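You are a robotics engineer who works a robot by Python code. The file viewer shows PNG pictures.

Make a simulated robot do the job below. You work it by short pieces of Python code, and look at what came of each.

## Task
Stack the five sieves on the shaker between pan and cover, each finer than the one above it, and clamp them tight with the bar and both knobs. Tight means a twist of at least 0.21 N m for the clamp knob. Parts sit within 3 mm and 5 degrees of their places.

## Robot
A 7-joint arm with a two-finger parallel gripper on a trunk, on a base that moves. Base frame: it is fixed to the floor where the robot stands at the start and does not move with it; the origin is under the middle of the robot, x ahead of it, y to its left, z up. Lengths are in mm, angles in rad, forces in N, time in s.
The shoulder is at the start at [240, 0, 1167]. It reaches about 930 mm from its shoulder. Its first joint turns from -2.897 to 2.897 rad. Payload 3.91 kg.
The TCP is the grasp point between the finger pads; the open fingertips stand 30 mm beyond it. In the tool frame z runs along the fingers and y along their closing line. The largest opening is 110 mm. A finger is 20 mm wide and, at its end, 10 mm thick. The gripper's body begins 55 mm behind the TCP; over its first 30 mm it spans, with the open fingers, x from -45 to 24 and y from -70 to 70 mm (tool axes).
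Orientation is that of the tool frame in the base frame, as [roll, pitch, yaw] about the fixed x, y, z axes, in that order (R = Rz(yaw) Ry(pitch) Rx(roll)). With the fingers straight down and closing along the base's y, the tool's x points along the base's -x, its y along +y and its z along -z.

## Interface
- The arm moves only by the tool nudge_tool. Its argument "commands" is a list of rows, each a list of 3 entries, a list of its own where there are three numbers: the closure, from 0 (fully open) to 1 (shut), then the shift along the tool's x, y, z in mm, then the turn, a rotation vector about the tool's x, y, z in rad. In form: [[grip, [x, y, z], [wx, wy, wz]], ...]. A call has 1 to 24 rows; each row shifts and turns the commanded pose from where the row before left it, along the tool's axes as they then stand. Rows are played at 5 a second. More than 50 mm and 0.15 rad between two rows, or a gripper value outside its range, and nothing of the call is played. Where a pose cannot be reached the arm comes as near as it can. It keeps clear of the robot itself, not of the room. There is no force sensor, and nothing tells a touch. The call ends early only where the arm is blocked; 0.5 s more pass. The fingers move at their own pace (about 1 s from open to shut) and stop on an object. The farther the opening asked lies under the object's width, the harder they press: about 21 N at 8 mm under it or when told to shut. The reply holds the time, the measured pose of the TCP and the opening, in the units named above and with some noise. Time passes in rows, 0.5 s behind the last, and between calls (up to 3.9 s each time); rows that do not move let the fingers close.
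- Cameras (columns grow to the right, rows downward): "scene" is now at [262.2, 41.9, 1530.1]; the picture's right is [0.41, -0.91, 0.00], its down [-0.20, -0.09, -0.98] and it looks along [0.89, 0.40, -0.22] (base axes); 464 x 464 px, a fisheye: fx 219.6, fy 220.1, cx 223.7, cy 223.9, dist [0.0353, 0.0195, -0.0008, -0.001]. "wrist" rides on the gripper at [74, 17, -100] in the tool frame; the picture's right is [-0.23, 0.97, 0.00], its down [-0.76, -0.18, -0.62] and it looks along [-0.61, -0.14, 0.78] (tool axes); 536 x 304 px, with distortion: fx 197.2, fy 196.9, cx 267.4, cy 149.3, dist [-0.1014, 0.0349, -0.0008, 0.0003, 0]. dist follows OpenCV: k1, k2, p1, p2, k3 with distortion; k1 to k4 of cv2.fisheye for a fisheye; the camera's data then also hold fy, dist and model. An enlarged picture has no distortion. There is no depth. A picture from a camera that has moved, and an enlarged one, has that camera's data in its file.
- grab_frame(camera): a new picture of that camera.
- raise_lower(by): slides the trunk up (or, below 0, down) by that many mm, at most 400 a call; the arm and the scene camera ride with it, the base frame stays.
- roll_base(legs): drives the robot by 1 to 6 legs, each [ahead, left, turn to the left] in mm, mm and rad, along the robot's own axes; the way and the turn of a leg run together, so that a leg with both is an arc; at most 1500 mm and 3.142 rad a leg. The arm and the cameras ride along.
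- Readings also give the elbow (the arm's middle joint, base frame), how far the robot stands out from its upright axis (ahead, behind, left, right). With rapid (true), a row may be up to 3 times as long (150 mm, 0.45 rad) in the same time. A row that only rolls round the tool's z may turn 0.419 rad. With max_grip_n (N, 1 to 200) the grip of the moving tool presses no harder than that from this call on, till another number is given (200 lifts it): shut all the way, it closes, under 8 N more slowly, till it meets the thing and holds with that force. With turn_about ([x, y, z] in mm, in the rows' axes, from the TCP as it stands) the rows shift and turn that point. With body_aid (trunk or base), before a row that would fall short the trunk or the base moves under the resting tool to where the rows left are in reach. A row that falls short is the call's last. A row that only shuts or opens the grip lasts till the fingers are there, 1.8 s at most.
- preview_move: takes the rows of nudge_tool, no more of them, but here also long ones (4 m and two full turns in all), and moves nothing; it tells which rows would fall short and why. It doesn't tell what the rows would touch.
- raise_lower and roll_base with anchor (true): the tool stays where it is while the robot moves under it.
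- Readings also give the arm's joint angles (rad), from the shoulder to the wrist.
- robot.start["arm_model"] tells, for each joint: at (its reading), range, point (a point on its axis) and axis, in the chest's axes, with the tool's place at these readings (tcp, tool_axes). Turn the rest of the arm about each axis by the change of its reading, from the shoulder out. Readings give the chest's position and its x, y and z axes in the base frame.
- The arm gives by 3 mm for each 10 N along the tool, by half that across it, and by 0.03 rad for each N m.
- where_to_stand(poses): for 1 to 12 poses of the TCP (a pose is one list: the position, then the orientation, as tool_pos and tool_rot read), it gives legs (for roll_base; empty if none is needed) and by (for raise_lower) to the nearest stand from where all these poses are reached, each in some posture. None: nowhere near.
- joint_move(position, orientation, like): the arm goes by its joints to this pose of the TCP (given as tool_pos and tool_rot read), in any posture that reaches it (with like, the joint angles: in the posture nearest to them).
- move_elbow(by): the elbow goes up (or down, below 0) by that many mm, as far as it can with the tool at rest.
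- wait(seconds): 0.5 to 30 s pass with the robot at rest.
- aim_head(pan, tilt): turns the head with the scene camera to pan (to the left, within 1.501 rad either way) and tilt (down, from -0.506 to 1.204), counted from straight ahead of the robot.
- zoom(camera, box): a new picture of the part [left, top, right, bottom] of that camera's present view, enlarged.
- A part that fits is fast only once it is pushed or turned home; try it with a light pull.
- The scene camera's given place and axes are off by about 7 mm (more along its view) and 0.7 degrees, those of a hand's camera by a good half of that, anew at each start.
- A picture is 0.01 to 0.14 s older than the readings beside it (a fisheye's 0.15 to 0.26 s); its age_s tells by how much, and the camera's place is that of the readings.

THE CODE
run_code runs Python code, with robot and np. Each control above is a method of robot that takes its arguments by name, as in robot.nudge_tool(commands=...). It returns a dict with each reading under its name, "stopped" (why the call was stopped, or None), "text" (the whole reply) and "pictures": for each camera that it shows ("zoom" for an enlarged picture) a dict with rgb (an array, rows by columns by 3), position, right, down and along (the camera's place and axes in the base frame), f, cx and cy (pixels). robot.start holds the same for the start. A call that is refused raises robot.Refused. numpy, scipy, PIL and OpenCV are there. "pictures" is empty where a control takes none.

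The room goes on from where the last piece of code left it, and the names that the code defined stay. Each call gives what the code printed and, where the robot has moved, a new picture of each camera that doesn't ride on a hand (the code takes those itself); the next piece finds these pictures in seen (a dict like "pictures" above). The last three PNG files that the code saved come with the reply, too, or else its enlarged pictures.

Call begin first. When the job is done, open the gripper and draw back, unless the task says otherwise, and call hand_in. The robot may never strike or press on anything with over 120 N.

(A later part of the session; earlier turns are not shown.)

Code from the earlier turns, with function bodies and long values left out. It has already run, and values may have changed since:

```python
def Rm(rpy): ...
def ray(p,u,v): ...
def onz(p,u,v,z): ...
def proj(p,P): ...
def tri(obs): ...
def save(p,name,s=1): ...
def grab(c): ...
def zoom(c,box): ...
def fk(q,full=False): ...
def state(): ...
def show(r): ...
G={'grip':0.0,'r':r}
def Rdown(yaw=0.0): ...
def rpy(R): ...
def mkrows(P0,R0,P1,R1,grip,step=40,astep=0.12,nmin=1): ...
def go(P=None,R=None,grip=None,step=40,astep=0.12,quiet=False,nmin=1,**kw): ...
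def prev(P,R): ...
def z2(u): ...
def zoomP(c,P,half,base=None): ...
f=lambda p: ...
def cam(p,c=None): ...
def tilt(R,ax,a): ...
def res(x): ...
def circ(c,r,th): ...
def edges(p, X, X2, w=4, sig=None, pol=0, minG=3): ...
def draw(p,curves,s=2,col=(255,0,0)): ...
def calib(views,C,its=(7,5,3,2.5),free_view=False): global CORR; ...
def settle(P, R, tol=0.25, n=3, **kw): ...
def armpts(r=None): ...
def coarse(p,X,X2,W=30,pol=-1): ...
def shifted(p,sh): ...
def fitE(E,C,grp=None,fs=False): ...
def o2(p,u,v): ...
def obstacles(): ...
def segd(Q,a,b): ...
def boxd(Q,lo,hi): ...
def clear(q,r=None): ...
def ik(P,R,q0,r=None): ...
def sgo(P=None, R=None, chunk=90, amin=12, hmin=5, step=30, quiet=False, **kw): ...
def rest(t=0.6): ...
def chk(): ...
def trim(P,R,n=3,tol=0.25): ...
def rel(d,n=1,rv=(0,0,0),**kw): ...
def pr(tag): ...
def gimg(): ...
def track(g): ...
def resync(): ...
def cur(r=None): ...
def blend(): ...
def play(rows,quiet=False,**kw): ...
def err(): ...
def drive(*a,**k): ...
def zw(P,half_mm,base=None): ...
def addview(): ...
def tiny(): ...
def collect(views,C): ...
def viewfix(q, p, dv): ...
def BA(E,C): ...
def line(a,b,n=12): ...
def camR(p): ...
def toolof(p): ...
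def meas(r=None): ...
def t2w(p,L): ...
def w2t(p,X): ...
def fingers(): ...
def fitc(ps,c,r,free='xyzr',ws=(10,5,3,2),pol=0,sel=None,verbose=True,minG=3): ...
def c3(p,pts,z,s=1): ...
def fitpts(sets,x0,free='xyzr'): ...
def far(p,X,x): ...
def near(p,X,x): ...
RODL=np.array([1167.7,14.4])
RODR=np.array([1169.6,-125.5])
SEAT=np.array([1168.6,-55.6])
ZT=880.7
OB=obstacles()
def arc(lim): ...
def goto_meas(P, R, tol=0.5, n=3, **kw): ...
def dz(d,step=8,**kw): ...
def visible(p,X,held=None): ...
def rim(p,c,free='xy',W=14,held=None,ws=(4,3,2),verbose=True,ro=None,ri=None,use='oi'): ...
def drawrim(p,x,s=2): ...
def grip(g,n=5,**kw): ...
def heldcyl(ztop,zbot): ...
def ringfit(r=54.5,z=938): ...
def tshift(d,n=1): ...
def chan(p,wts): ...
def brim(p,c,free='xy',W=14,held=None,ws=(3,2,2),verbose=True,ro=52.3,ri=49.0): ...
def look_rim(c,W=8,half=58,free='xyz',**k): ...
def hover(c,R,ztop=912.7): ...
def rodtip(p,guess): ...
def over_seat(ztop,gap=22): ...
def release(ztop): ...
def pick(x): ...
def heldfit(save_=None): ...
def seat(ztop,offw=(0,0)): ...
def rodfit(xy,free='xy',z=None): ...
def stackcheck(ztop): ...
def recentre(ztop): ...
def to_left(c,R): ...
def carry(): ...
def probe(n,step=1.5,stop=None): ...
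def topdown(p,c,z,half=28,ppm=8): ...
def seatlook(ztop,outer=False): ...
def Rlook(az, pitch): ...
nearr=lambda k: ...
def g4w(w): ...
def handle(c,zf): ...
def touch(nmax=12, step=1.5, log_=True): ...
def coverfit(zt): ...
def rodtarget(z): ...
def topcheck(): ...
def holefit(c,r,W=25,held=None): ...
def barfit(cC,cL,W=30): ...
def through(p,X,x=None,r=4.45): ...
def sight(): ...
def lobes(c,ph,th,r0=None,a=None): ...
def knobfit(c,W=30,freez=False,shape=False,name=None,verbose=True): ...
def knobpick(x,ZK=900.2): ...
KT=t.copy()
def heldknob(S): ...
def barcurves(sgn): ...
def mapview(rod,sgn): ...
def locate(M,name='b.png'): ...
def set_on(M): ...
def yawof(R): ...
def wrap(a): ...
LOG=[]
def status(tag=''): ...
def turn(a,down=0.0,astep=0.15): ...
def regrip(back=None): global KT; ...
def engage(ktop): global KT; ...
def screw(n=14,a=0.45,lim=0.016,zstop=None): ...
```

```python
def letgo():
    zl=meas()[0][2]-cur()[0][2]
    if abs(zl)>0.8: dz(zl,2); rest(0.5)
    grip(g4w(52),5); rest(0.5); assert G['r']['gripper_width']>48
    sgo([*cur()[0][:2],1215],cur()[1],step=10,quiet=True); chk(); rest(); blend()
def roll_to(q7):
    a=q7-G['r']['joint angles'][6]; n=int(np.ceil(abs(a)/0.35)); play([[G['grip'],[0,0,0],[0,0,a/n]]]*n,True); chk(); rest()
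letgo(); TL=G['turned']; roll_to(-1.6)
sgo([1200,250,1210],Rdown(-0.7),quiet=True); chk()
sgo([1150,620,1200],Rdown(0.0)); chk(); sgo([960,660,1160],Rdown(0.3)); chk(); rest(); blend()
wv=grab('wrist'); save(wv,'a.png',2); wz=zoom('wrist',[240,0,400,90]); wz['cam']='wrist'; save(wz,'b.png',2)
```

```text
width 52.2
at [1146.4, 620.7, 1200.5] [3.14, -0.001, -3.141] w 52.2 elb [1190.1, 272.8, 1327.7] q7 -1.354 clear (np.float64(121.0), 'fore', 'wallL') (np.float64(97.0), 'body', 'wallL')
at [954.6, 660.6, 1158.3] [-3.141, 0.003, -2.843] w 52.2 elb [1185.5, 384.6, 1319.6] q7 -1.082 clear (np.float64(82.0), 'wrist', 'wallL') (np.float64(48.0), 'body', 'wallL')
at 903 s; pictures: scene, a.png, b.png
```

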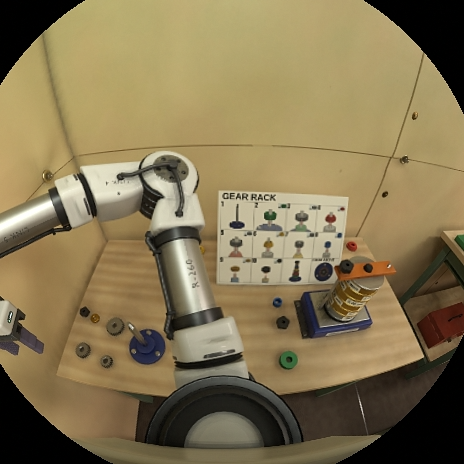

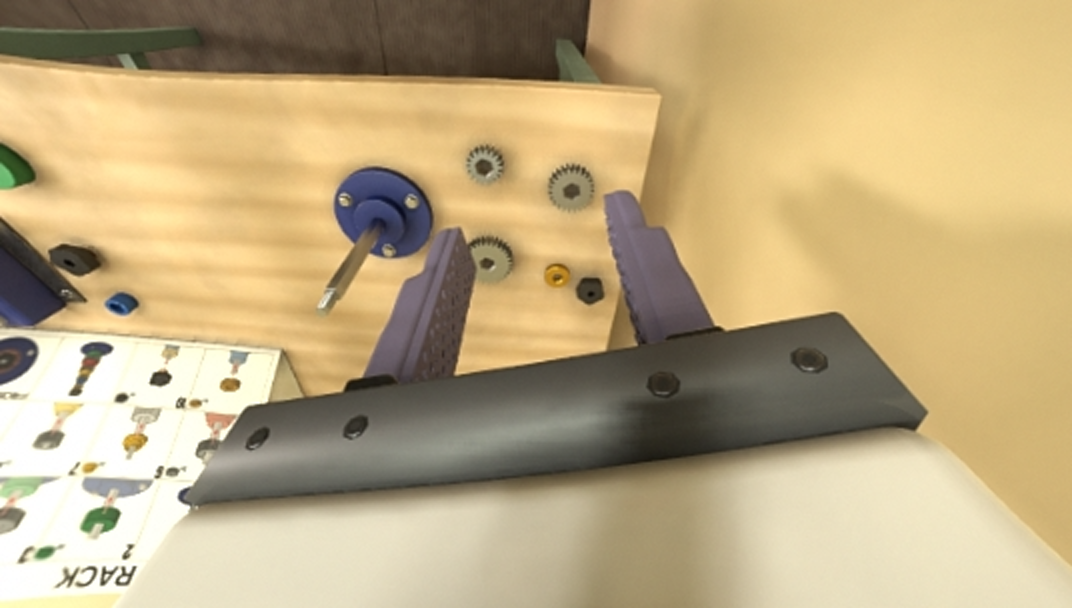

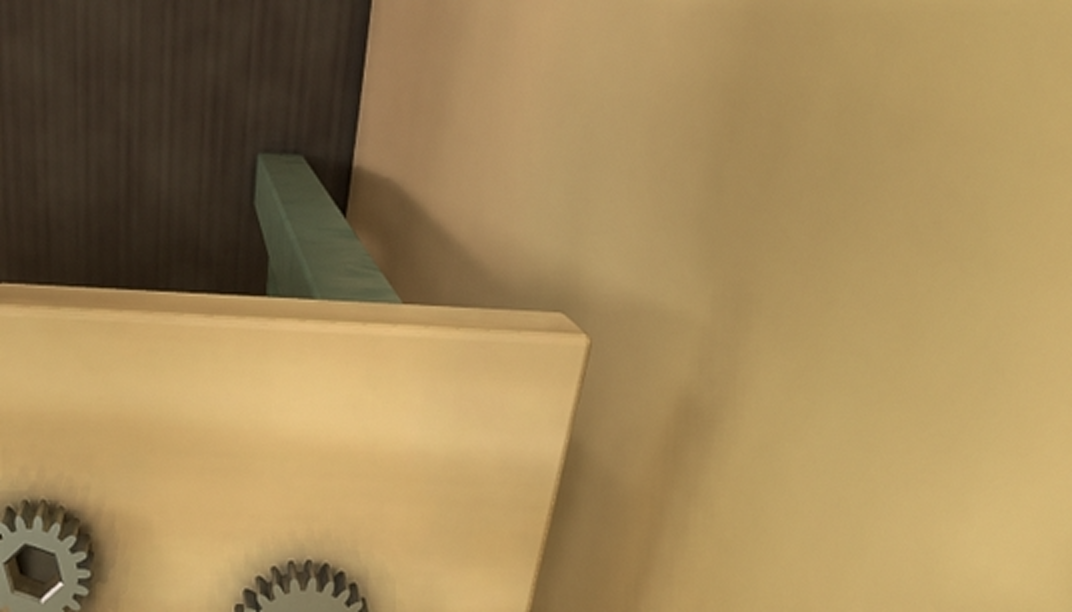

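```python
for uv in ((372,5),(360,110),(347,210)): print(onz(cam(wz),z2(uv[0]),z2(uv[1]),0))
print(onz(cam(wz),z2(588),z2(338),ZT),onz(cam(wz),z2(528),z2(605),ZT),onz(cam(wv),z2(591),z2(292),900.5))
for yaw in (1.2,1.35,1.45,1.57):
    q,e=ik([1162.5,735.5,918],Rdown(yaw),[0.0,1.65,-1.7,1.5,-1.5,1.4,-2.7]); print(yaw,e.round(1),q.round(2),clear(q))
```

```text
[878.41  796.066   0.   ]
[947.774 796.428   0.   ]
[1019.942  795.415    0.   ]
[951.315 769.406 880.7  ] [1028.757  770.624  880.7  ] [1159.864  733.53   900.5  ]
1.2 0.0 [-0.15  1.63 -1.74  1.69 -1.53  1.4  -2.51] ((np.float64(7.0), 'wrist', 'wallL'), (np.float64(-4.0), 'body', 'wallL'))
1.35 0.0 [-0.15  1.63 -1.73  1.69 -1.53  1.4  -2.66] ((np.float64(7.0), 'wrist', 'wallL'), (np.float64(-3.0), 'body', 'wallL'))
1.45 0.0 [-0.15  1.63 -1.73  1.69 -1.53  1.4  -2.76] ((np.float64(7.0), 'wrist', 'wallL'), (np.float64(-0.0), 'body', 'wallL'))
1.57 0.0 [-0.15  1.63 -1.73  1.69 -1.54  1.4  -2.88] ((np.float64(7.0), 'wrist', 'wallL'), (np.float64(7.0), 'body', 'wallL'))
at 903 s; pictures: none, as the robot has not moved
```

```python
OB['wallL'][:,1]=797+(OB['wallL'][:,0]-1160)*0.0112
a_,b_=np.meshgrid(np.linspace(1050,1300,26),np.linspace(880,1400,53)); OB['wallL']=np.vstack([OB['wallL'],np.c_[a_.ravel(),797+(a_.ravel()-1160)*0.0112,b_.ravel()]])
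sgo([1150,640,1120],Rdown(0.6)); chk()
RA=Rdown(1.56)
sgo([1161,670,1060],RA); chk(); rest(); blend()
sgo([1161,715,990],RA,step=12); chk(); rest(); blend()
x,t,mis,side=knobfit([1161,734.5,900.5],W=40,name='a.png')
sgo(cur()[0]+np.r_[x[:2],975]-meas()[0],RA,step=6,amin=8,hmin=5); chk(); rest(); blend()
x,t,mis,side=knobfit(x,W=15,name='a.png'); print(G['r']['joint angles'])
save(zoomP('scene',[1161,760,1060],60),'b.png',2)
```

```text
at [1147.1, 641.4, 1120.9] [3.139, -0.003, -2.539] w 52.2 elb [1219.2, 292.9, 1260.4] q7 -1.874 clear (np.float64(91.0), 'wrist', 'wallL') (np.float64(56.0), 'body', 'wallL')
at [1158.4, 670.0, 1059.6] [3.139, -0.003, -1.574] w 52.2 elb [1227.2, 323.3, 1207.7] q7 -2.847 clear (np.float64(75.0), 'fore', 'wallL') (np.float64(62.0), 'body', 'wallL')
at [1159.1, 714.0, 990.2] [3.14, -0.003, -1.578] w 52.2 elb [1224.2, 359.9, 1174.9] q7 -2.854 clear (np.float64(31.0), 'fore', 'wallL') (np.float64(31.0), 'body', 'wallL')
knob [1161.68  734.08  900.5 ] phase 0.0 shape [15.67  1.16] tool [-20.84  -1.7   89.82] mis deg 0.5 side -1 inl 165 168
at [1160.2, 736.7, 974.5] [3.14, -0.002, -1.577] w 52.2 elb [1218.3, 382.2, 1168.0] q7 -2.869 clear (np.float64(8.0), 'fore', 'wallL') (np.float64(8.0), 'body', 'wallL')
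knob [1162.38  733.95  900.5 ] phase 0.1 shape [15.67  1.16] tool [ 1.42 -1.01 73.5 ] mis deg 0.4 side -1 inl 166 168
[-0.143, 1.571, -1.541, 1.696, -1.566, 1.602, -2.869]
at 914 s; pictures: scene, a.png, b.png
```

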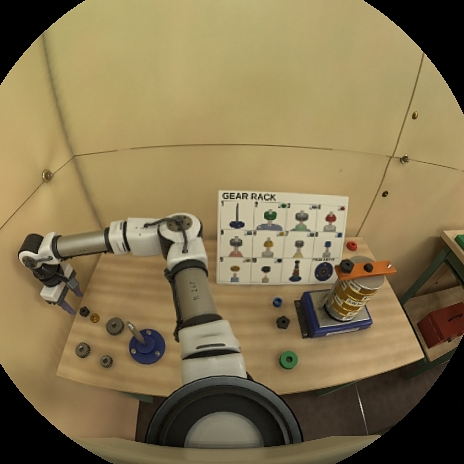

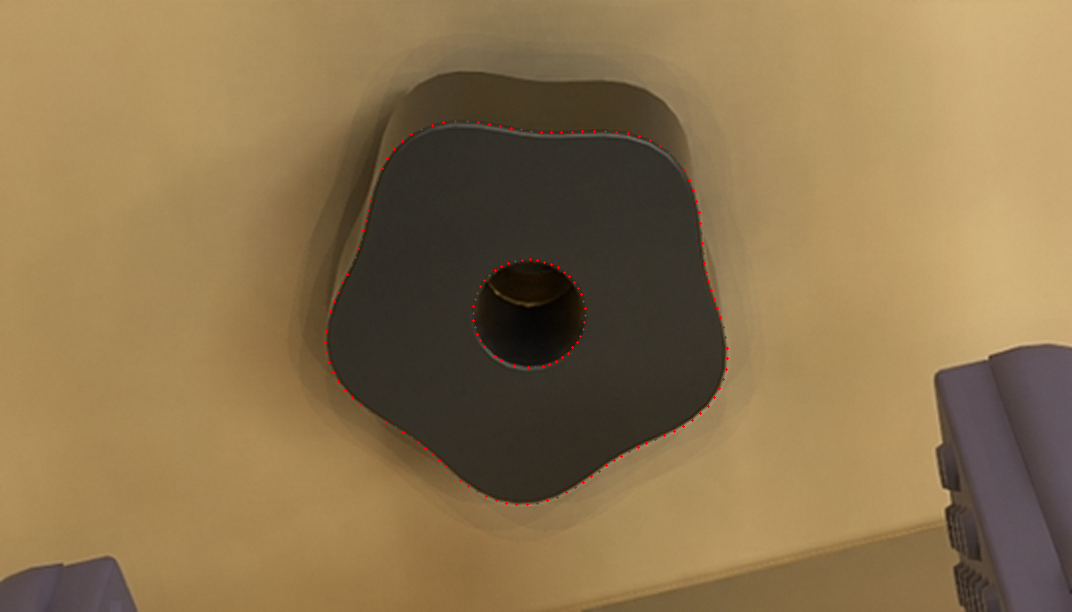

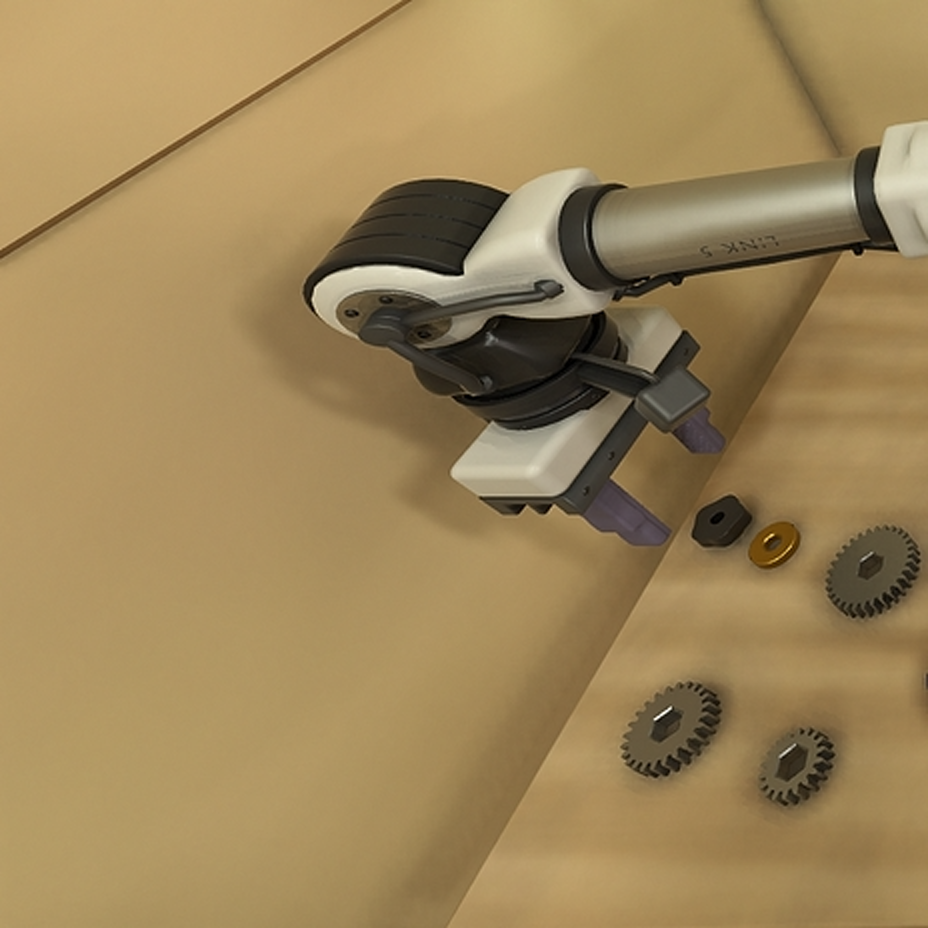

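```python
tshift([t[0]-0.3,t[1]-0.25,t[2]-36],5); chk(); rest(); blend()
x,t,mis,side=knobfit(x,W=15); tshift([t[0]-0.3,t[1]-0.25,t[2]-17.5],4); chk(); rest()
print(clear(G['r']['joint angles']))
engage(x[:3])
dz(25,6); chk(); rest(); P,R=meas(); x,t,mis,side=knobfit(P+R@KT,W=8,freez=True,name='a.png'); KT=t.copy(); print(G['r']['gripper_width'])
Pc,Rc=cur(); sgo([Pc[0],Pc[1]-60,1000],Rc,step=12,amin=6,hmin=4); chk()
sgo([1180,620,1150],Rc,step=25); chk()
sgo([1200,500,1205],Rdown(0.4),step=25); chk()
sgo([1200,200,1215],Rdown(-0.5),step=25); chk()
```

```text
knob [1162.45  733.61  900.5 ] phase 0.1 shape [15.67  1.16] tool [ 0.36  1.07 37.41] mis deg 0.4 side -1 inl 166 168
((np.float64(10.0), 'fore', 'wallL'), (np.float64(10.0), 'body', 'wallL'))
width 31.7
gripped: top z 900.4 tool [ 0.15  0.31 18.24] q7 -2.875
knob [1161.3   734.57  923.99] phase 0.2 shape [15.67  1.16] tool [ 0.16  0.31 18.22] mis deg 0.5 side -1 inl 132 134
31.7
at [1159.5, 675.5, 999.8] [3.14, -0.002, -1.577] w 31.7 elb [1229.3, 323.9, 1183.6] q7 -2.847 clear (np.float64(70.0), 'fore', 'wallL') (np.float64(69.0), 'body', 'wallL')
at [1176.9, 621.0, 1149.3] [3.14, -0.001, -1.577] w 31.7 elb [1218.4, 277.5, 1250.3] q7 -2.918 clear (np.float64(98.0), 'fore', 'wallL') (np.float64(98.0), 'body', 'wallL')
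at [1197.4, 499.8, 1203.7] [-3.141, -0.002, -2.741] w 31.7 elb [1173.3, 154.7, 1303.6] q7 -1.958 clear (np.float64(158.0), 'link4', 'rodL') (np.float64(156.0), 'body', 'wallL')
at [1195.6, 198.9, 1213.5] [-3.14, 0.003, 2.645] w 31.7 elb [947.0, -32.5, 1294.0] q7 -1.812 clear (np.float64(118.0), 'link4', 'rodL') (np.float64(176.0), 'body', 'rodL')
at 934 s; pictures: scene, a.png
```

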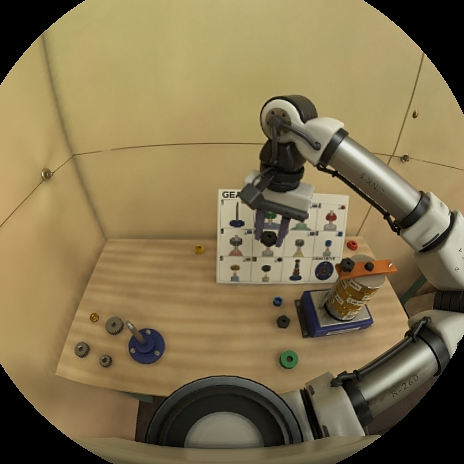

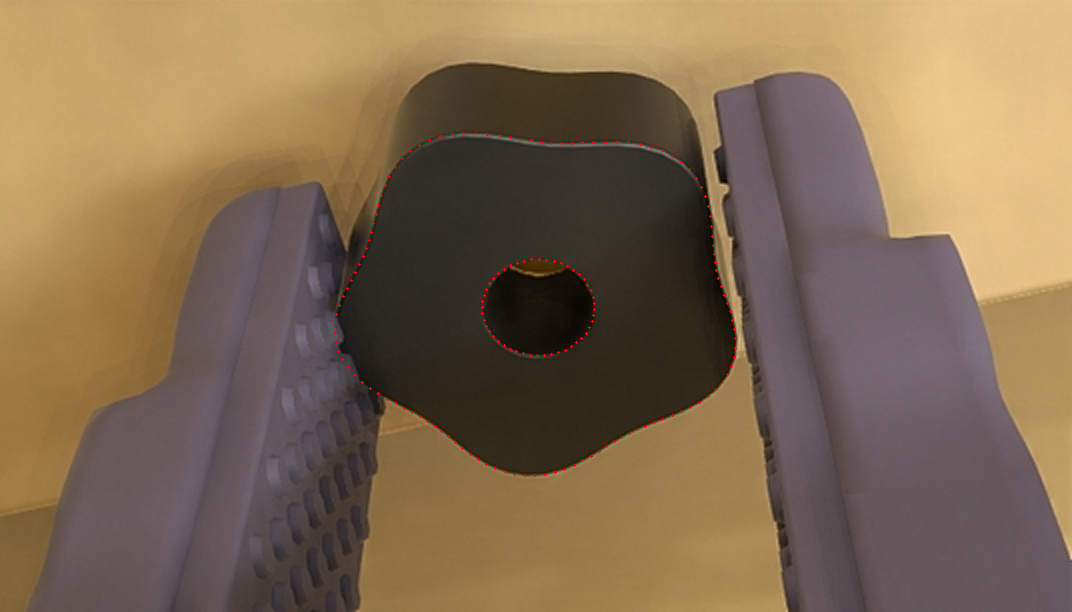

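```python
KT=np.array([0.45,0.33,17.6])
RKR=Rdown(-0.5)
sgo([*RODR,1216],RKR,step=20); chk(); rest(); blend(); print(goto_meas(np.r_[RODR,1214],RKR,tol=1.0),G['r']['joint angles'])
MR=mapview(RODR,-1); t=locate(MR)
```

```text
at [1166.6, -126.6, 1213.6] [3.14, 0.001, 2.645] w 31.7 elb [839.3, -43.4, 1286.2] q7 -2.794 clear (np.float64(174.0), 'wrist', 'rodR') (np.float64(139.0), 'body', 'rodL')
(array([-0.91, -0.3 ,  1.62]), [0.001, -0.0019, 0.0016]) [1.751, 1.894, -1.237, 1.494, -1.255, 1.909, -2.793]
circle [1169.23 -125.03 1126.      3.03] n 110 inl 105 med 0.03
map pts 129 dev [0.45 0.72] rod in tool [ 0.    0.78 89.62]
shift [-0.02  0.    0.1 ] inl 128 129 rod in tool [ 0.02  0.77 89.52] off [-0.43  0.44] gap 51.92
at 944 s; pictures: scene, a.png, b.png
```

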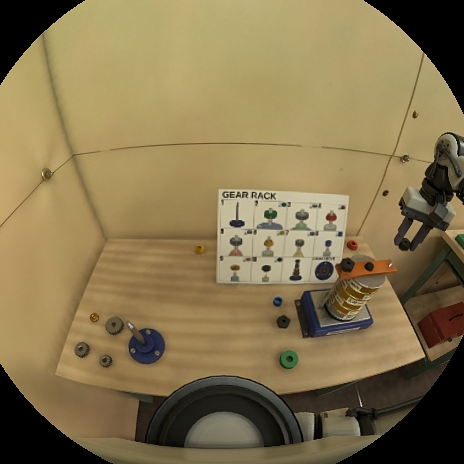

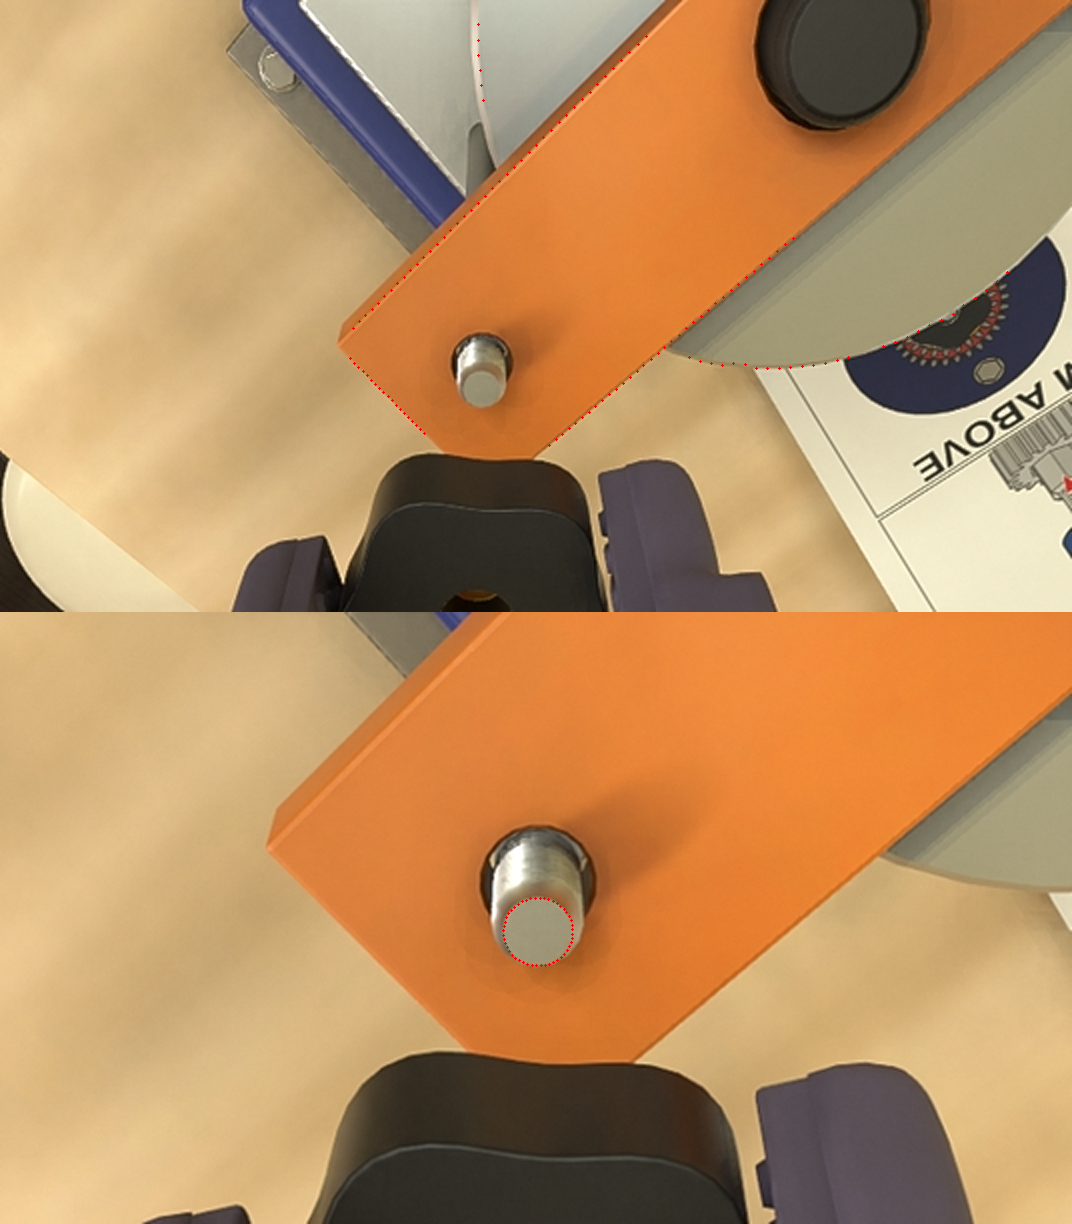

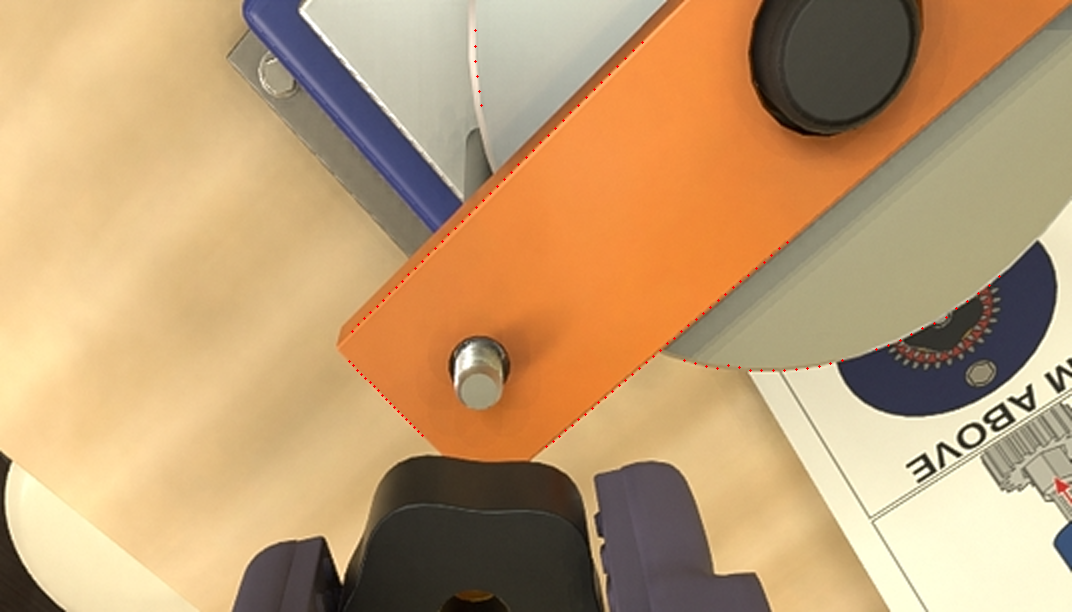

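```python
def set_on(M):
    t=locate(M); tshift([*(t[:2]-KT[:2]),t[2]-KT[2]-20-25],3); chk(); rest(); blend()
    t=locate(M)
    tshift([*(t[:2]-KT[:2]),t[2]-KT[2]-20-4],5); chk(); rest(); blend()
    for i in range(6):
        t=locate(M); e=t[:2]-KT[:2]
        if np.linalg.norm(e)<0.55: break
        tshift([*(e*0.8),0]); chk(); rest()
    assert np.linalg.norm(e)<1.1
    touch(12); t=locate(M)
    save(zoomP('scene',[*M['rod'][:2],1128],14),'a.png',2); return t
t=set_on(MR)
```

```text
shift [-0.04  0.03  0.18] inl 129 129 rod in tool [ 0.05  0.79 89.44] off [-0.4   0.46] gap 51.84
shift [ 0.91 -1.36 -1.62] inl 103 108 rod in tool [ 0.12 -0.8  63.64] off [-0.33 -1.13] gap 26.04
shift [ 0.38 -0.07 -1.1 ] inl 89 94 rod in tool [ 0.87  0.05 40.98] off [ 0.42 -0.28] gap 3.38
[1165.9, 1163.1, 1162.6, 1160.7, 1159.1, 1158.1, 1158.2, 1158.2, 1158.1] [1169.502 -125.453 1158.098] (array([-1.2,  1.1,  2.7]), [-0.0029, -0.0027, 0.0021])
shift [ 0.65 -0.52 -1.98] inl 69 88 rod in tool [-0.33  0.15 34.08] off [-0.78 -0.18] gap -3.52
at 955 s; pictures: scene, b.png, a.png
```

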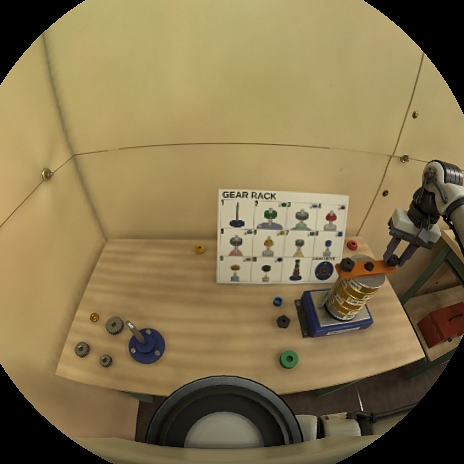

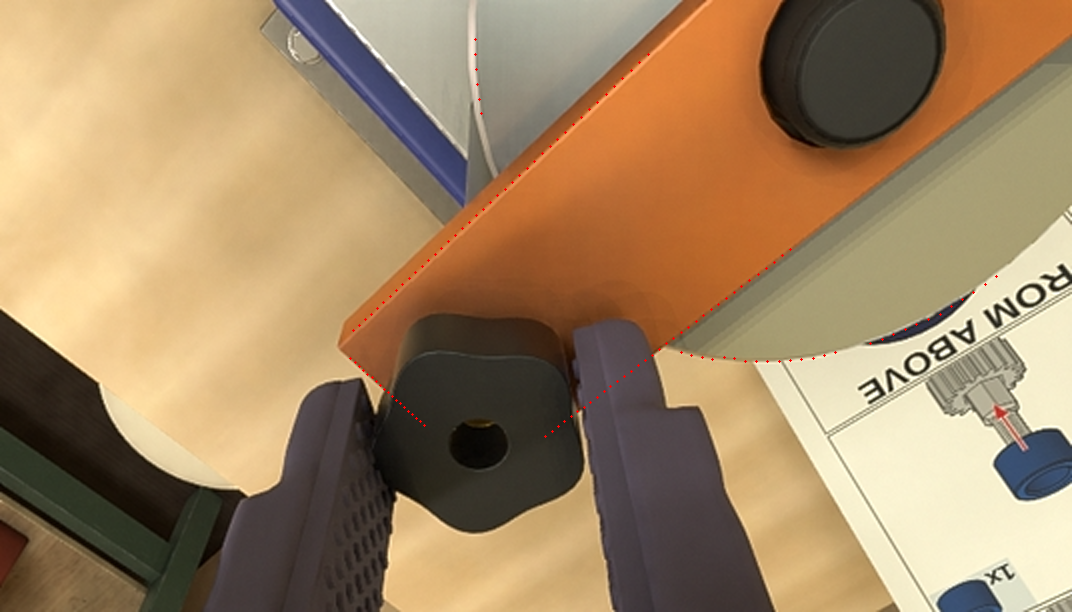

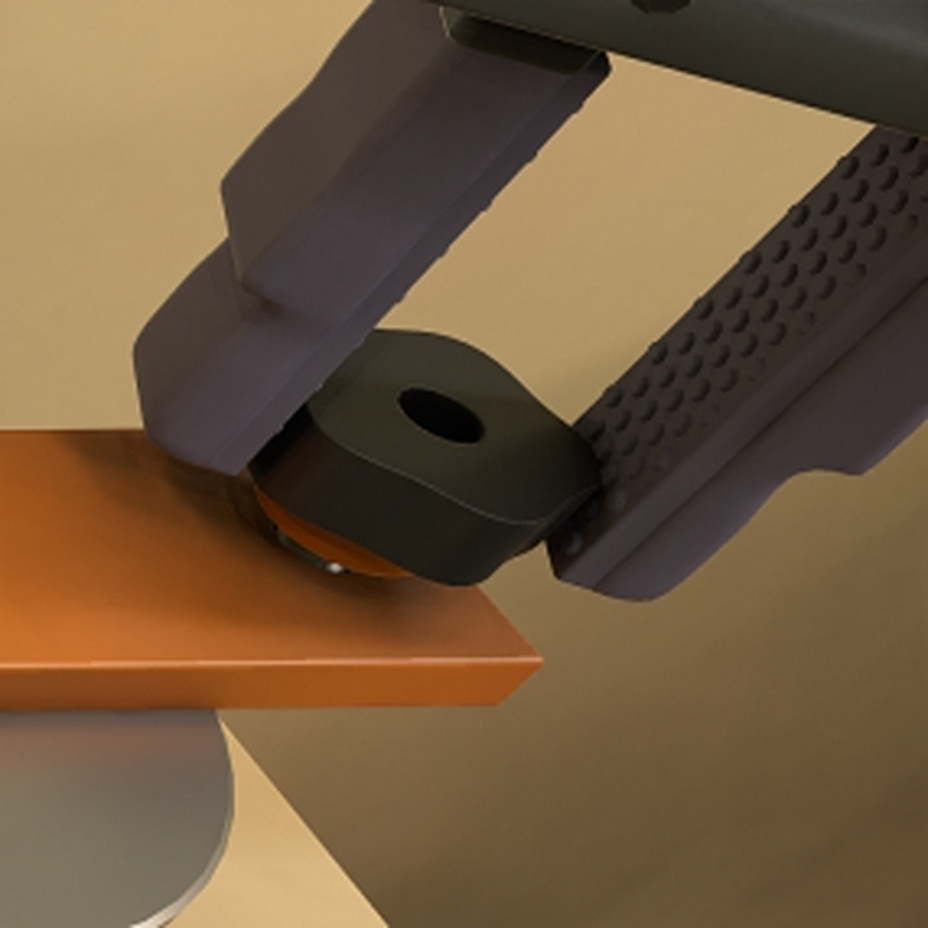

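```python
def screw(n=14,a=0.45,lim=0.016,zstop=None,push=1.0):
    for i in range(n):
        room=2.85-G['r']['joint angles'][6]
        if room<0.15: return 'range'
        zl=meas()[0][2]-cur()[0][2]
        turn(min(a,room),down=float(np.clip(0.5*(push-zl)+0.12*a/0.45,-0.5,0.7))); chk(); P,lag,mis,t=status()
        if lag>lim or abs(wrap(10*(mis-G['mis0'])))/10>0.04: return 'load'
        if zstop and np.mean([l[1] for l in LOG[-3:]])-KT[2]<zstop: return 'z'
    return 'n'
G['turned']=0; P,lag,mis,t=status(); G['mis0']=mis
res_=screw(a=0.6,push=2.8); print(res_)
zl=meas()[0][2]-cur()[0][2]; z0=meas()[0][2]
dz(zl+3,2); rest(); status('pull'); held_=meas()[0][2]-z0<1.2
dz(-3,2); rest()
if res_=='range' and held_:
    regrip(); print(screw(a=0.7))
save(zoomP('scene',[*SEAT,1120],32),'a.png',2)
```

```text
turned 0.00 z 1158.1 dxy [-1.2  1.1  2.7] yawlag 0.0021 q7 -2.759 w 31.7 knob [ 0.1   0.23 18.56] mis 0.8
 turned 0.60 z 1157.4 dxy [-1.2  2.6  2.3] yawlag 0.0039 q7 -2.18 w 31.7 knob [ 0.07  0.17 18.3 ] mis 1.1
 turned 1.20 z 1158.0 dxy [-0.7  1.3  3.3] yawlag 0.0030 q7 -1.595 w 31.7 knob [-0.17  0.19 18.45] mis 1.0
 turned 1.80 z 1158.1 dxy [-0.9  1.3  3.3] yawlag 0.0028 q7 -1.0 w 31.7 knob [ 0.42  0.34 17.58] mis 1.1
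 turned 2.40 z 1158.2 dxy [-0.2  2.2  3.3] yawlag 0.0048 q7 -0.405 w 31.7 knob [ 0.49  0.39 17.45] mis 1.3
 turned 3.00 z 1158.2 dxy [-0.7  1.3  3.2] yawlag 0.0023 q7 0.195 w 31.7 knob [-0.25  0.22 18.33] mis 1.9
 turned 3.60 z 1156.8 dxy [-0.3  0.4  1.8] yawlag 0.0017 q7 0.794 w 31.7 knob [ 0.22  0.38 17.58] mis 1.9
 turned 4.20 z 1157.3 dxy [-0.3  1.4  2.9] yawlag 0.0041 q7 1.391 w 31.7 knob [-0.44  0.15 18.48] mis 1.7
 turned 4.80 z 1156.4 dxy [0.2 1.  2.1] yawlag 0.0021 q7 1.99 w 31.7 knob [-0.58  0.13 18.68] mis 1.9
 turned 5.40 z 1155.9 dxy [-1.4 -0.1  2.1] yawlag 0.0014 q7 2.604 w 31.7 knob [ 0.11  0.27 17.77] mis 1.9
 turned 5.65 z 1158.1 dxy [-0.2  0.9  4.9] yawlag 0.0026 q7 2.845 w 31.7 knob [ 0.09  0.27 17.64] mis 1.9
range
pull turned 5.65 z 1158.2 dxy [-0.3  1.  -2.9] yawlag 0.0027 q7 2.845 w 31.7 knob [ 0.04  0.28 17.79] mis 1.9
width 51.8
width 31.9
gripped: top z 1138.9 tool [ 0.78  0.24 17.1 ] q7 -2.773
 turned 6.35 z 1155.4 dxy [-1.2 -0.4 -1.6] yawlag 0.0020 q7 -2.093 w 31.9 knob [ 0.73  0.19 17.15] mis 2.2
 turned 7.05 z 1156.5 dxy [-1.1  1.7  0.1] yawlag -0.0018 q7 -1.412 w 31.9 knob [ 0.58  0.19 17.32] mis 2.3
 turned 7.75 z 1155.3 dxy [-2.4  0.8 -0.5] yawlag -0.0043 q7 -0.702 w 31.9 knob [ 1.2   0.35 16.41] mis 2.1
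 turned 8.45 z 1155.4 dxy [-0.2 -0.1  0.4] yawlag 0.0004 q7 -0.009 w 31.9 knob [ 0.42  0.27 17.43] mis 2.1
 turned 9.15 z 1155.2 dxy [-0.8  2.2  0.6] yawlag 0.0009 q7 0.681 w 31.9 knob [ 0.8   0.39 16.77] mis 1.7
 turned 9.85 z 1155.6 dxy [-0.8  1.3  1.4] yawlag -0.0017 q7 1.398 w 31.9 knob [-0.04  0.15 17.9 ] mis 2.7
 turned 10.55 z 1154.5 dxy [-0.8  0.8  0.3] yawlag -0.0034 q7 2.091 w 31.9 knob [-0.06  0.12 17.94] mis 2.6
 turned 11.25 z 1154.4 dxy [-0.7  0.1  0.7] yawlag -0.0010 q7 2.782 w 31.9 knob [ 0.26  0.27 17.51] mis 2.6
range
at 997 s; pictures: scene, a.png
```

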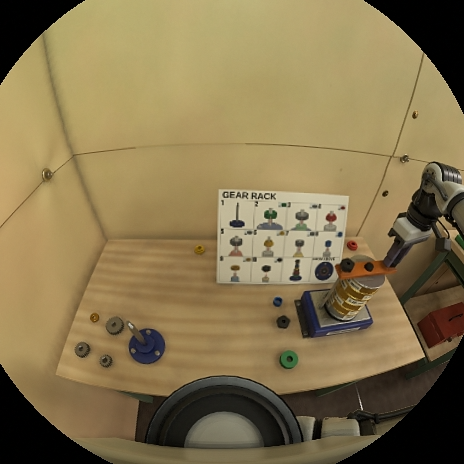

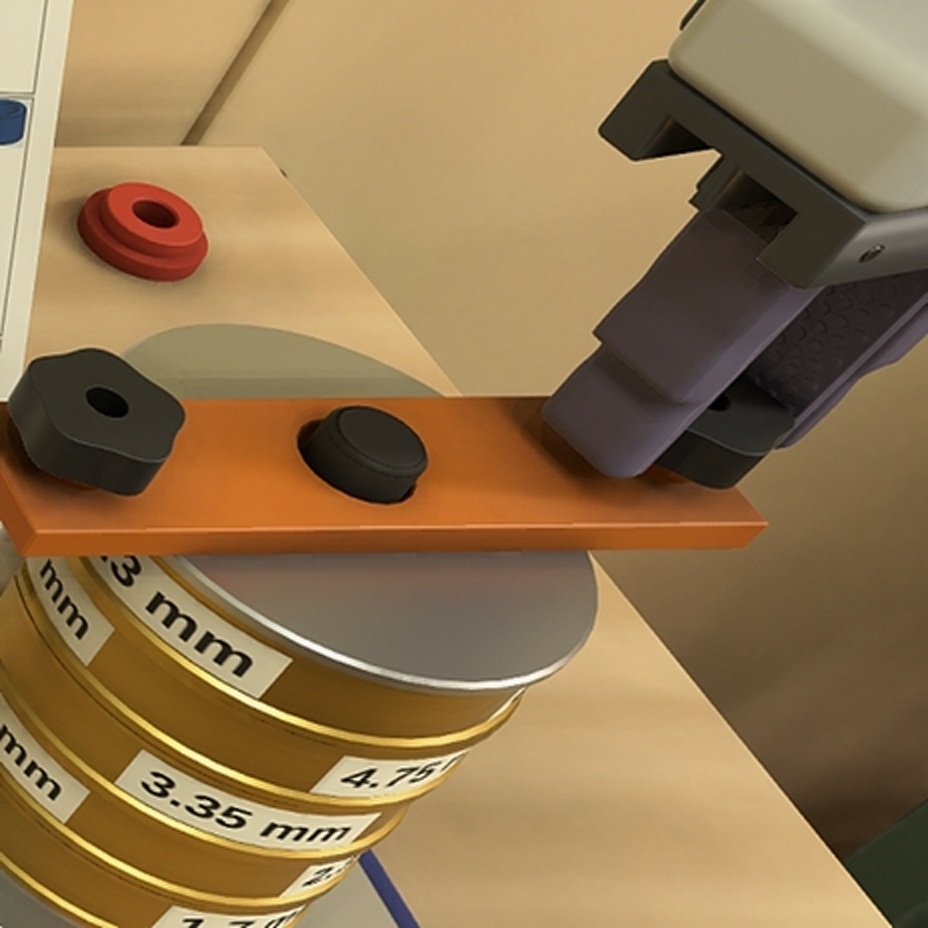

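```python
regrip(); res_=screw(a=0.4,lim=0.011,n=16); print(res_)
save(zoomP('scene',[*SEAT,1120],32),'a.png',2)
```

```text
width 52.0
width 32.0
gripped: top z 1138.6 tool [ 0.1   0.17 17.12] q7 -2.201
 turned 11.65 z 1154.2 dxy [-1.   0.  -1.2] yawlag 0.0013 q7 -1.812 w 32.0 knob [ 0.    0.16 17.2 ] mis 3.0
 turned 12.05 z 1155.6 dxy [-1.3  0.2  0.9] yawlag -0.0020 q7 -1.421 w 32.0 knob [-0.06  0.18 17.28] mis 2.8
 turned 12.45 z 1154.3 dxy [-0.4  0.9 -0.3] yawlag -0.0019 q7 -1.04 w 32.0 knob [ 0.08  0.28 17.03] mis 2.4
 turned 12.85 z 1154.7 dxy [0.  0.8 0.8] yawlag -0.0035 q7 -0.635 w 32.0 knob [ 0.55  0.33 16.42] mis 2.6
 turned 13.25 z 1154.5 dxy [-0.7  1.6  0.8] yawlag -0.0031 q7 -0.23 w 32.0 knob [ 0.52  0.37 16.39] mis 2.8
 turned 13.65 z 1154.7 dxy [-1.9  0.8  1.2] yawlag -0.0008 q7 0.162 w 32.0 knob [-0.19  0.26 17.36] mis 2.6
 turned 14.05 z 1154.3 dxy [-0.7  1.5  0.9] yawlag 0.0002 q7 0.564 w 32.0 knob [-0.08  0.34 16.98] mis 2.4
 turned 14.45 z 1154.2 dxy [-2.   0.6  1. ] yawlag -0.0044 q7 0.974 w 32.0 knob [ 0.3   0.41 16.43] mis 3.1
 turned 14.85 z 1154.1 dxy [-1.2  0.5  0.9] yawlag -0.0012 q7 1.354 w 31.9 knob [-0.55  0.17 17.58] mis 4.0
 turned 15.25 z 1154.2 dxy [-0.7  1.3  1.2] yawlag -0.0032 q7 1.761 w 31.9 knob [-0.64  0.16 17.7 ] mis 3.4
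 turned 15.65 z 1153.4 dxy [-0.8  1.5  0.3] yawlag 0.0011 q7 2.164 w 31.9 knob [-0.75  0.1  17.9 ] mis 3.6
 turned 16.05 z 1154.1 dxy [-1.5  1.2  1.5] yawlag -0.0022 q7 2.573 w 31.9 knob [-0.45  0.23 17.45] mis 3.4
 turned 16.32 z 1153.5 dxy [-1.5  0.8  0.8] yawlag -0.0004 q7 2.834 w 31.9 knob [-0.37  0.27 17.32] mis 3.4
range
at 1025 s; pictures: scene, a.png
```

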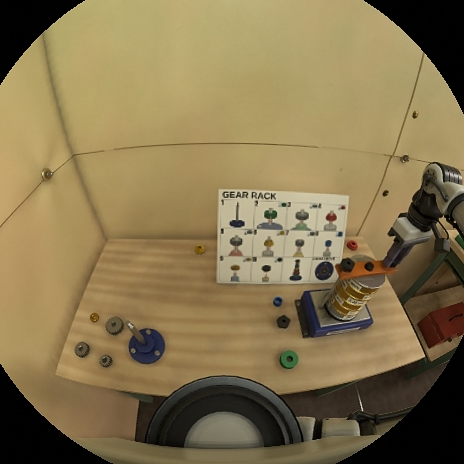

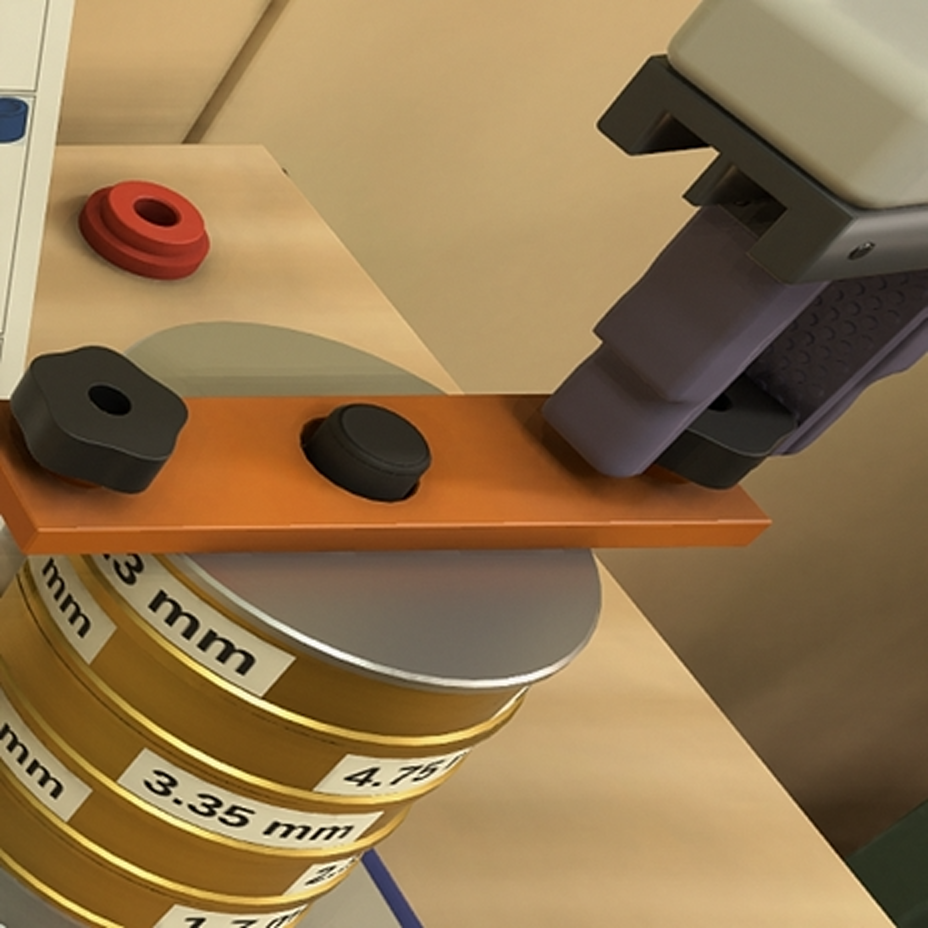

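```python
TURN={'L':TL,'R':G['turned']}
def visit(side_,ztop):
    global KT
    rod,yaw=(RODL,-0.12) if side_=='L' else (RODR,-0.53)
    letgo(); roll_to(-2.0)
    sgo([*rod,1215],Rdown(yaw),quiet=True); chk(); rest(); blend()
    sgo([*rod,ztop+42],Rdown(yaw),step=10,quiet=True); chk(); rest(); blend()
    x,t,mis,side=knobfit([*rod,ztop],W=25); tshift([t[0]-0.3,t[1]-0.25,t[2]-17.5],4); chk(); rest()
    engage(x[:3]); G['turned']=TURN[side_]
visit('L',1137.3); res_=screw(a=0.5,lim=0.011,n=16); print(res_); TURN['L']=G['turned']
save(zoomP('scene',[*SEAT,1120],32),'a.png',2)
```

```text
width 52.2
knob [1167.69   14.38 1137.3 ] phase 46.8 shape [15.67  1.16] tool [-2.  -0.  42.6] mis deg -0.3 side -1 inl 140 160
width 31.9
gripped: top z 1138.6 tool [-0.19  0.18 18.18] q7 -2.744
 turned 11.82 z 1154.6 dxy [-0.5 -0.1 -1. ] yawlag -0.0020 q7 -2.279 w 31.9 knob [ 0.15  0.19 17.75] mis 1.6
 turned 12.32 z 1155.7 dxy [-0.8 -0.6  0.8] yawlag 0.0002 q7 -1.794 w 31.9 knob [ 0.13  0.15 17.72] mis 1.7
 turned 12.82 z 1155.4 dxy [-0.9  0.2  0.7] yawlag 0.0039 q7 -1.306 w 31.9 knob [-0.05  0.11 17.86] mis 1.6
 turned 13.32 z 1154.9 dxy [-0.9 -0.6  0.5] yawlag 0.0016 q7 -0.787 w 31.9 knob [-0.01  0.21 17.71] mis 2.4
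load
at 1050 s; pictures: scene, a.png
```

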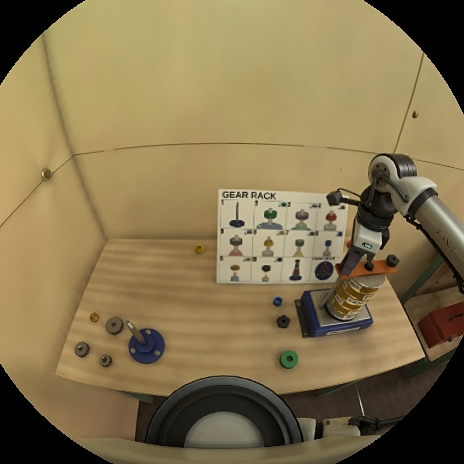

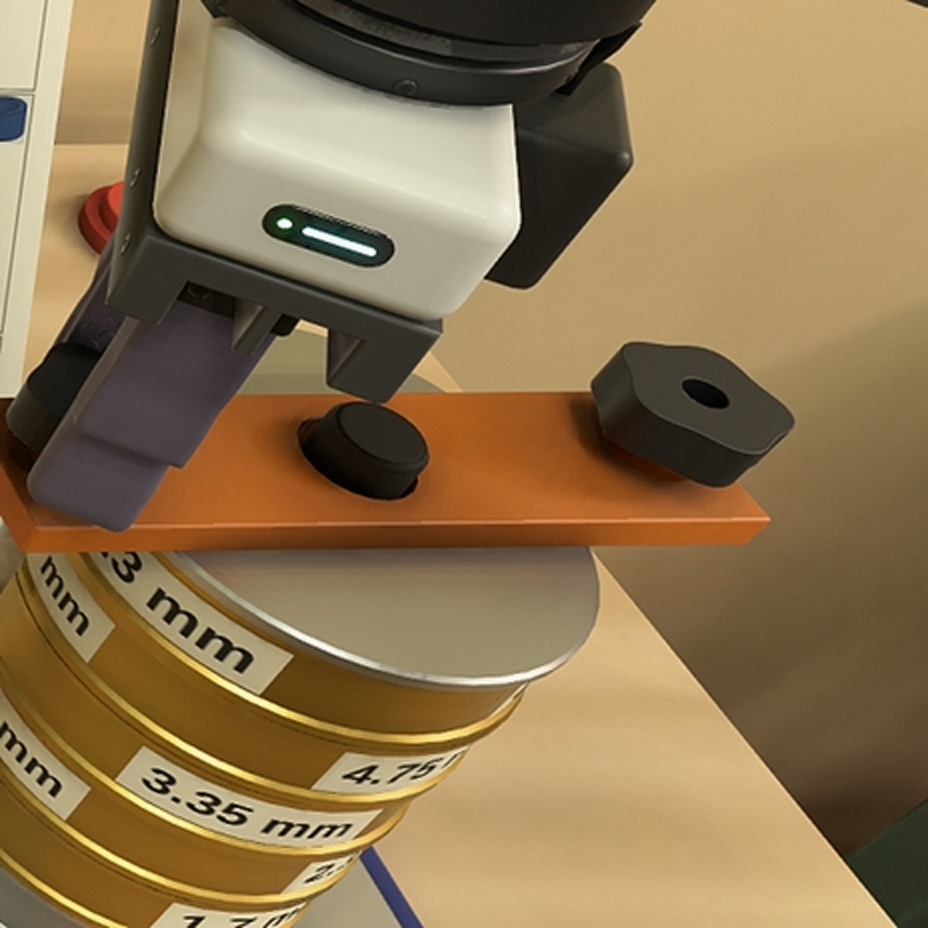

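```python
def screw(n=16,a=0.45,lim=0.011,push=0.8,upto=None):
    P,lag,m0,t=status('start')
    for i in range(n):
        room=2.85-G['r']['joint angles'][6]
        if room<0.12: return 'range'
        if upto and G['turned']>=upto-0.02: return 'upto'
        zl=meas()[0][2]-cur()[0][2]
        turn(min(a,room,(upto or 1e9)-G['turned']),down=float(np.clip(0.4*(push-zl)+0.11*a/0.45,-0.5,0.6))); chk(); P,lag,mis,t=status()
        if lag>lim or abs(wrap(10*(mis-m0)))/10>0.045: return 'load'
        m0=mis
    return 'n'
res_=screw(a=0.45); print(res_)
if res_=='range':
    regrip(); res_=screw(a=0.3,upto=19.5); print(res_)
TURN['L']=G['turned']
save(zoomP('scene',[*SEAT,1120],32),'a.png',2)
```

```text
start turned 13.32 z 1154.9 dxy [-0.9 -0.6  0.5] yawlag 0.0016 q7 -0.787 w 31.9 knob [-0.03  0.2  17.75] mis 2.3
 turned 13.77 z 1154.5 dxy [-1.1  0.9  0.3] yawlag -0.0017 q7 -0.337 w 31.9 knob [ 0.42  0.35 17.04] mis 1.8
 turned 14.22 z 1155.1 dxy [-1.3  0.2  1.2] yawlag 0.0028 q7 0.101 w 31.9 knob [-0.54  0.15 18.27] mis 1.7
 turned 14.67 z 1155.5 dxy [0.1 1.3 1.6] yawlag 0.0012 q7 0.548 w 31.9 knob [-0.21  0.28 17.62] mis 2.3
 turned 15.12 z 1155.0 dxy [-1.2  1.   0.8] yawlag 0.0061 q7 0.997 w 31.9 knob [-0.12  0.4  17.33] mis 2.5
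 turned 15.57 z 1156.0 dxy [-0.8 -1.1  2. ] yawlag -0.0020 q7 1.454 w 31.9 knob [-0.03  0.38 17.15] mis 2.4
 turned 16.02 z 1154.7 dxy [ 0.9 -0.3  0.3] yawlag 0.0012 q7 1.894 w 31.9 knob [-0.85  0.18 18.18] mis 2.7
 turned 16.47 z 1154.4 dxy [0.2 0.1 0.3] yawlag 0.0006 q7 2.363 w 31.9 knob [-0.95  0.12 18.31] mis 3.0
 turned 16.92 z 1154.0 dxy [-0.7  0.   0.2] yawlag 0.0070 q7 2.789 w 31.9 knob [-0.16  0.32 17.28] mis 3.0
range
width 52.0
width 31.9
gripped: top z 1135.6 tool [ 0.22  0.21 17.63] q7 -2.185
start turned 16.92 z 1153.3 dxy [-0.1 -0.7 -1.7] yawlag -0.0000 q7 -2.185 w 31.9 knob [ 0.22  0.21 17.66] mis 3.5
 turned 17.22 z 1155.2 dxy [0.  0.1 0.8] yawlag -0.0030 q7 -1.904 w 31.9 knob [ 0.23  0.2  17.62] mis 3.5
 turned 17.52 z 1154.1 dxy [ 0.7 -0.5 -0.2] yawlag -0.0020 q7 -1.623 w 31.9 knob [ 0.28  0.2  17.46] mis 3.5
 turned 17.82 z 1154.4 dxy [0.1 0.8 0.6] yawlag -0.0001 q7 -1.321 w 31.9 knob [ 0.04  0.19 17.76] mis 3.5
 turned 18.12 z 1153.8 dxy [ 0.3 -1.1  0.1] yawlag -0.0009 q7 -1.019 w 31.9 knob [-0.06  0.18 17.93] mis 3.7
 turned 18.42 z 1154.4 dxy [ 0.5 -0.2  1.1] yawlag 0.0020 q7 -0.712 w 31.9 knob [ 0.1   0.27 17.7 ] mis 4.3
 turned 18.72 z 1155.2 dxy [-1.1  0.8  1.9] yawlag 0.0011 q7 -0.422 w 31.9 knob [ 0.66  0.42 16.89] mis 3.7
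 turned 19.02 z 1154.7 dxy [0.  0.8 0.9] yawlag -0.0010 q7 -0.117 w 31.9 knob [ 0.05  0.2  17.75] mis 3.6
 turned 19.32 z 1152.7 dxy [ 1.   0.1 -1. ] yawlag -0.0018 q7 0.187 w 31.9 knob [-0.34  0.19 18.26] mis 3.5
 turned 19.50 z 1153.5 dxy [-0.9  0.4  0.4] yawlag -0.0012 q7 0.358 w 31.9 knob [-0.09  0.27 17.87] mis 3.9
upto
at 1082 s; pictures: scene, a.png
```

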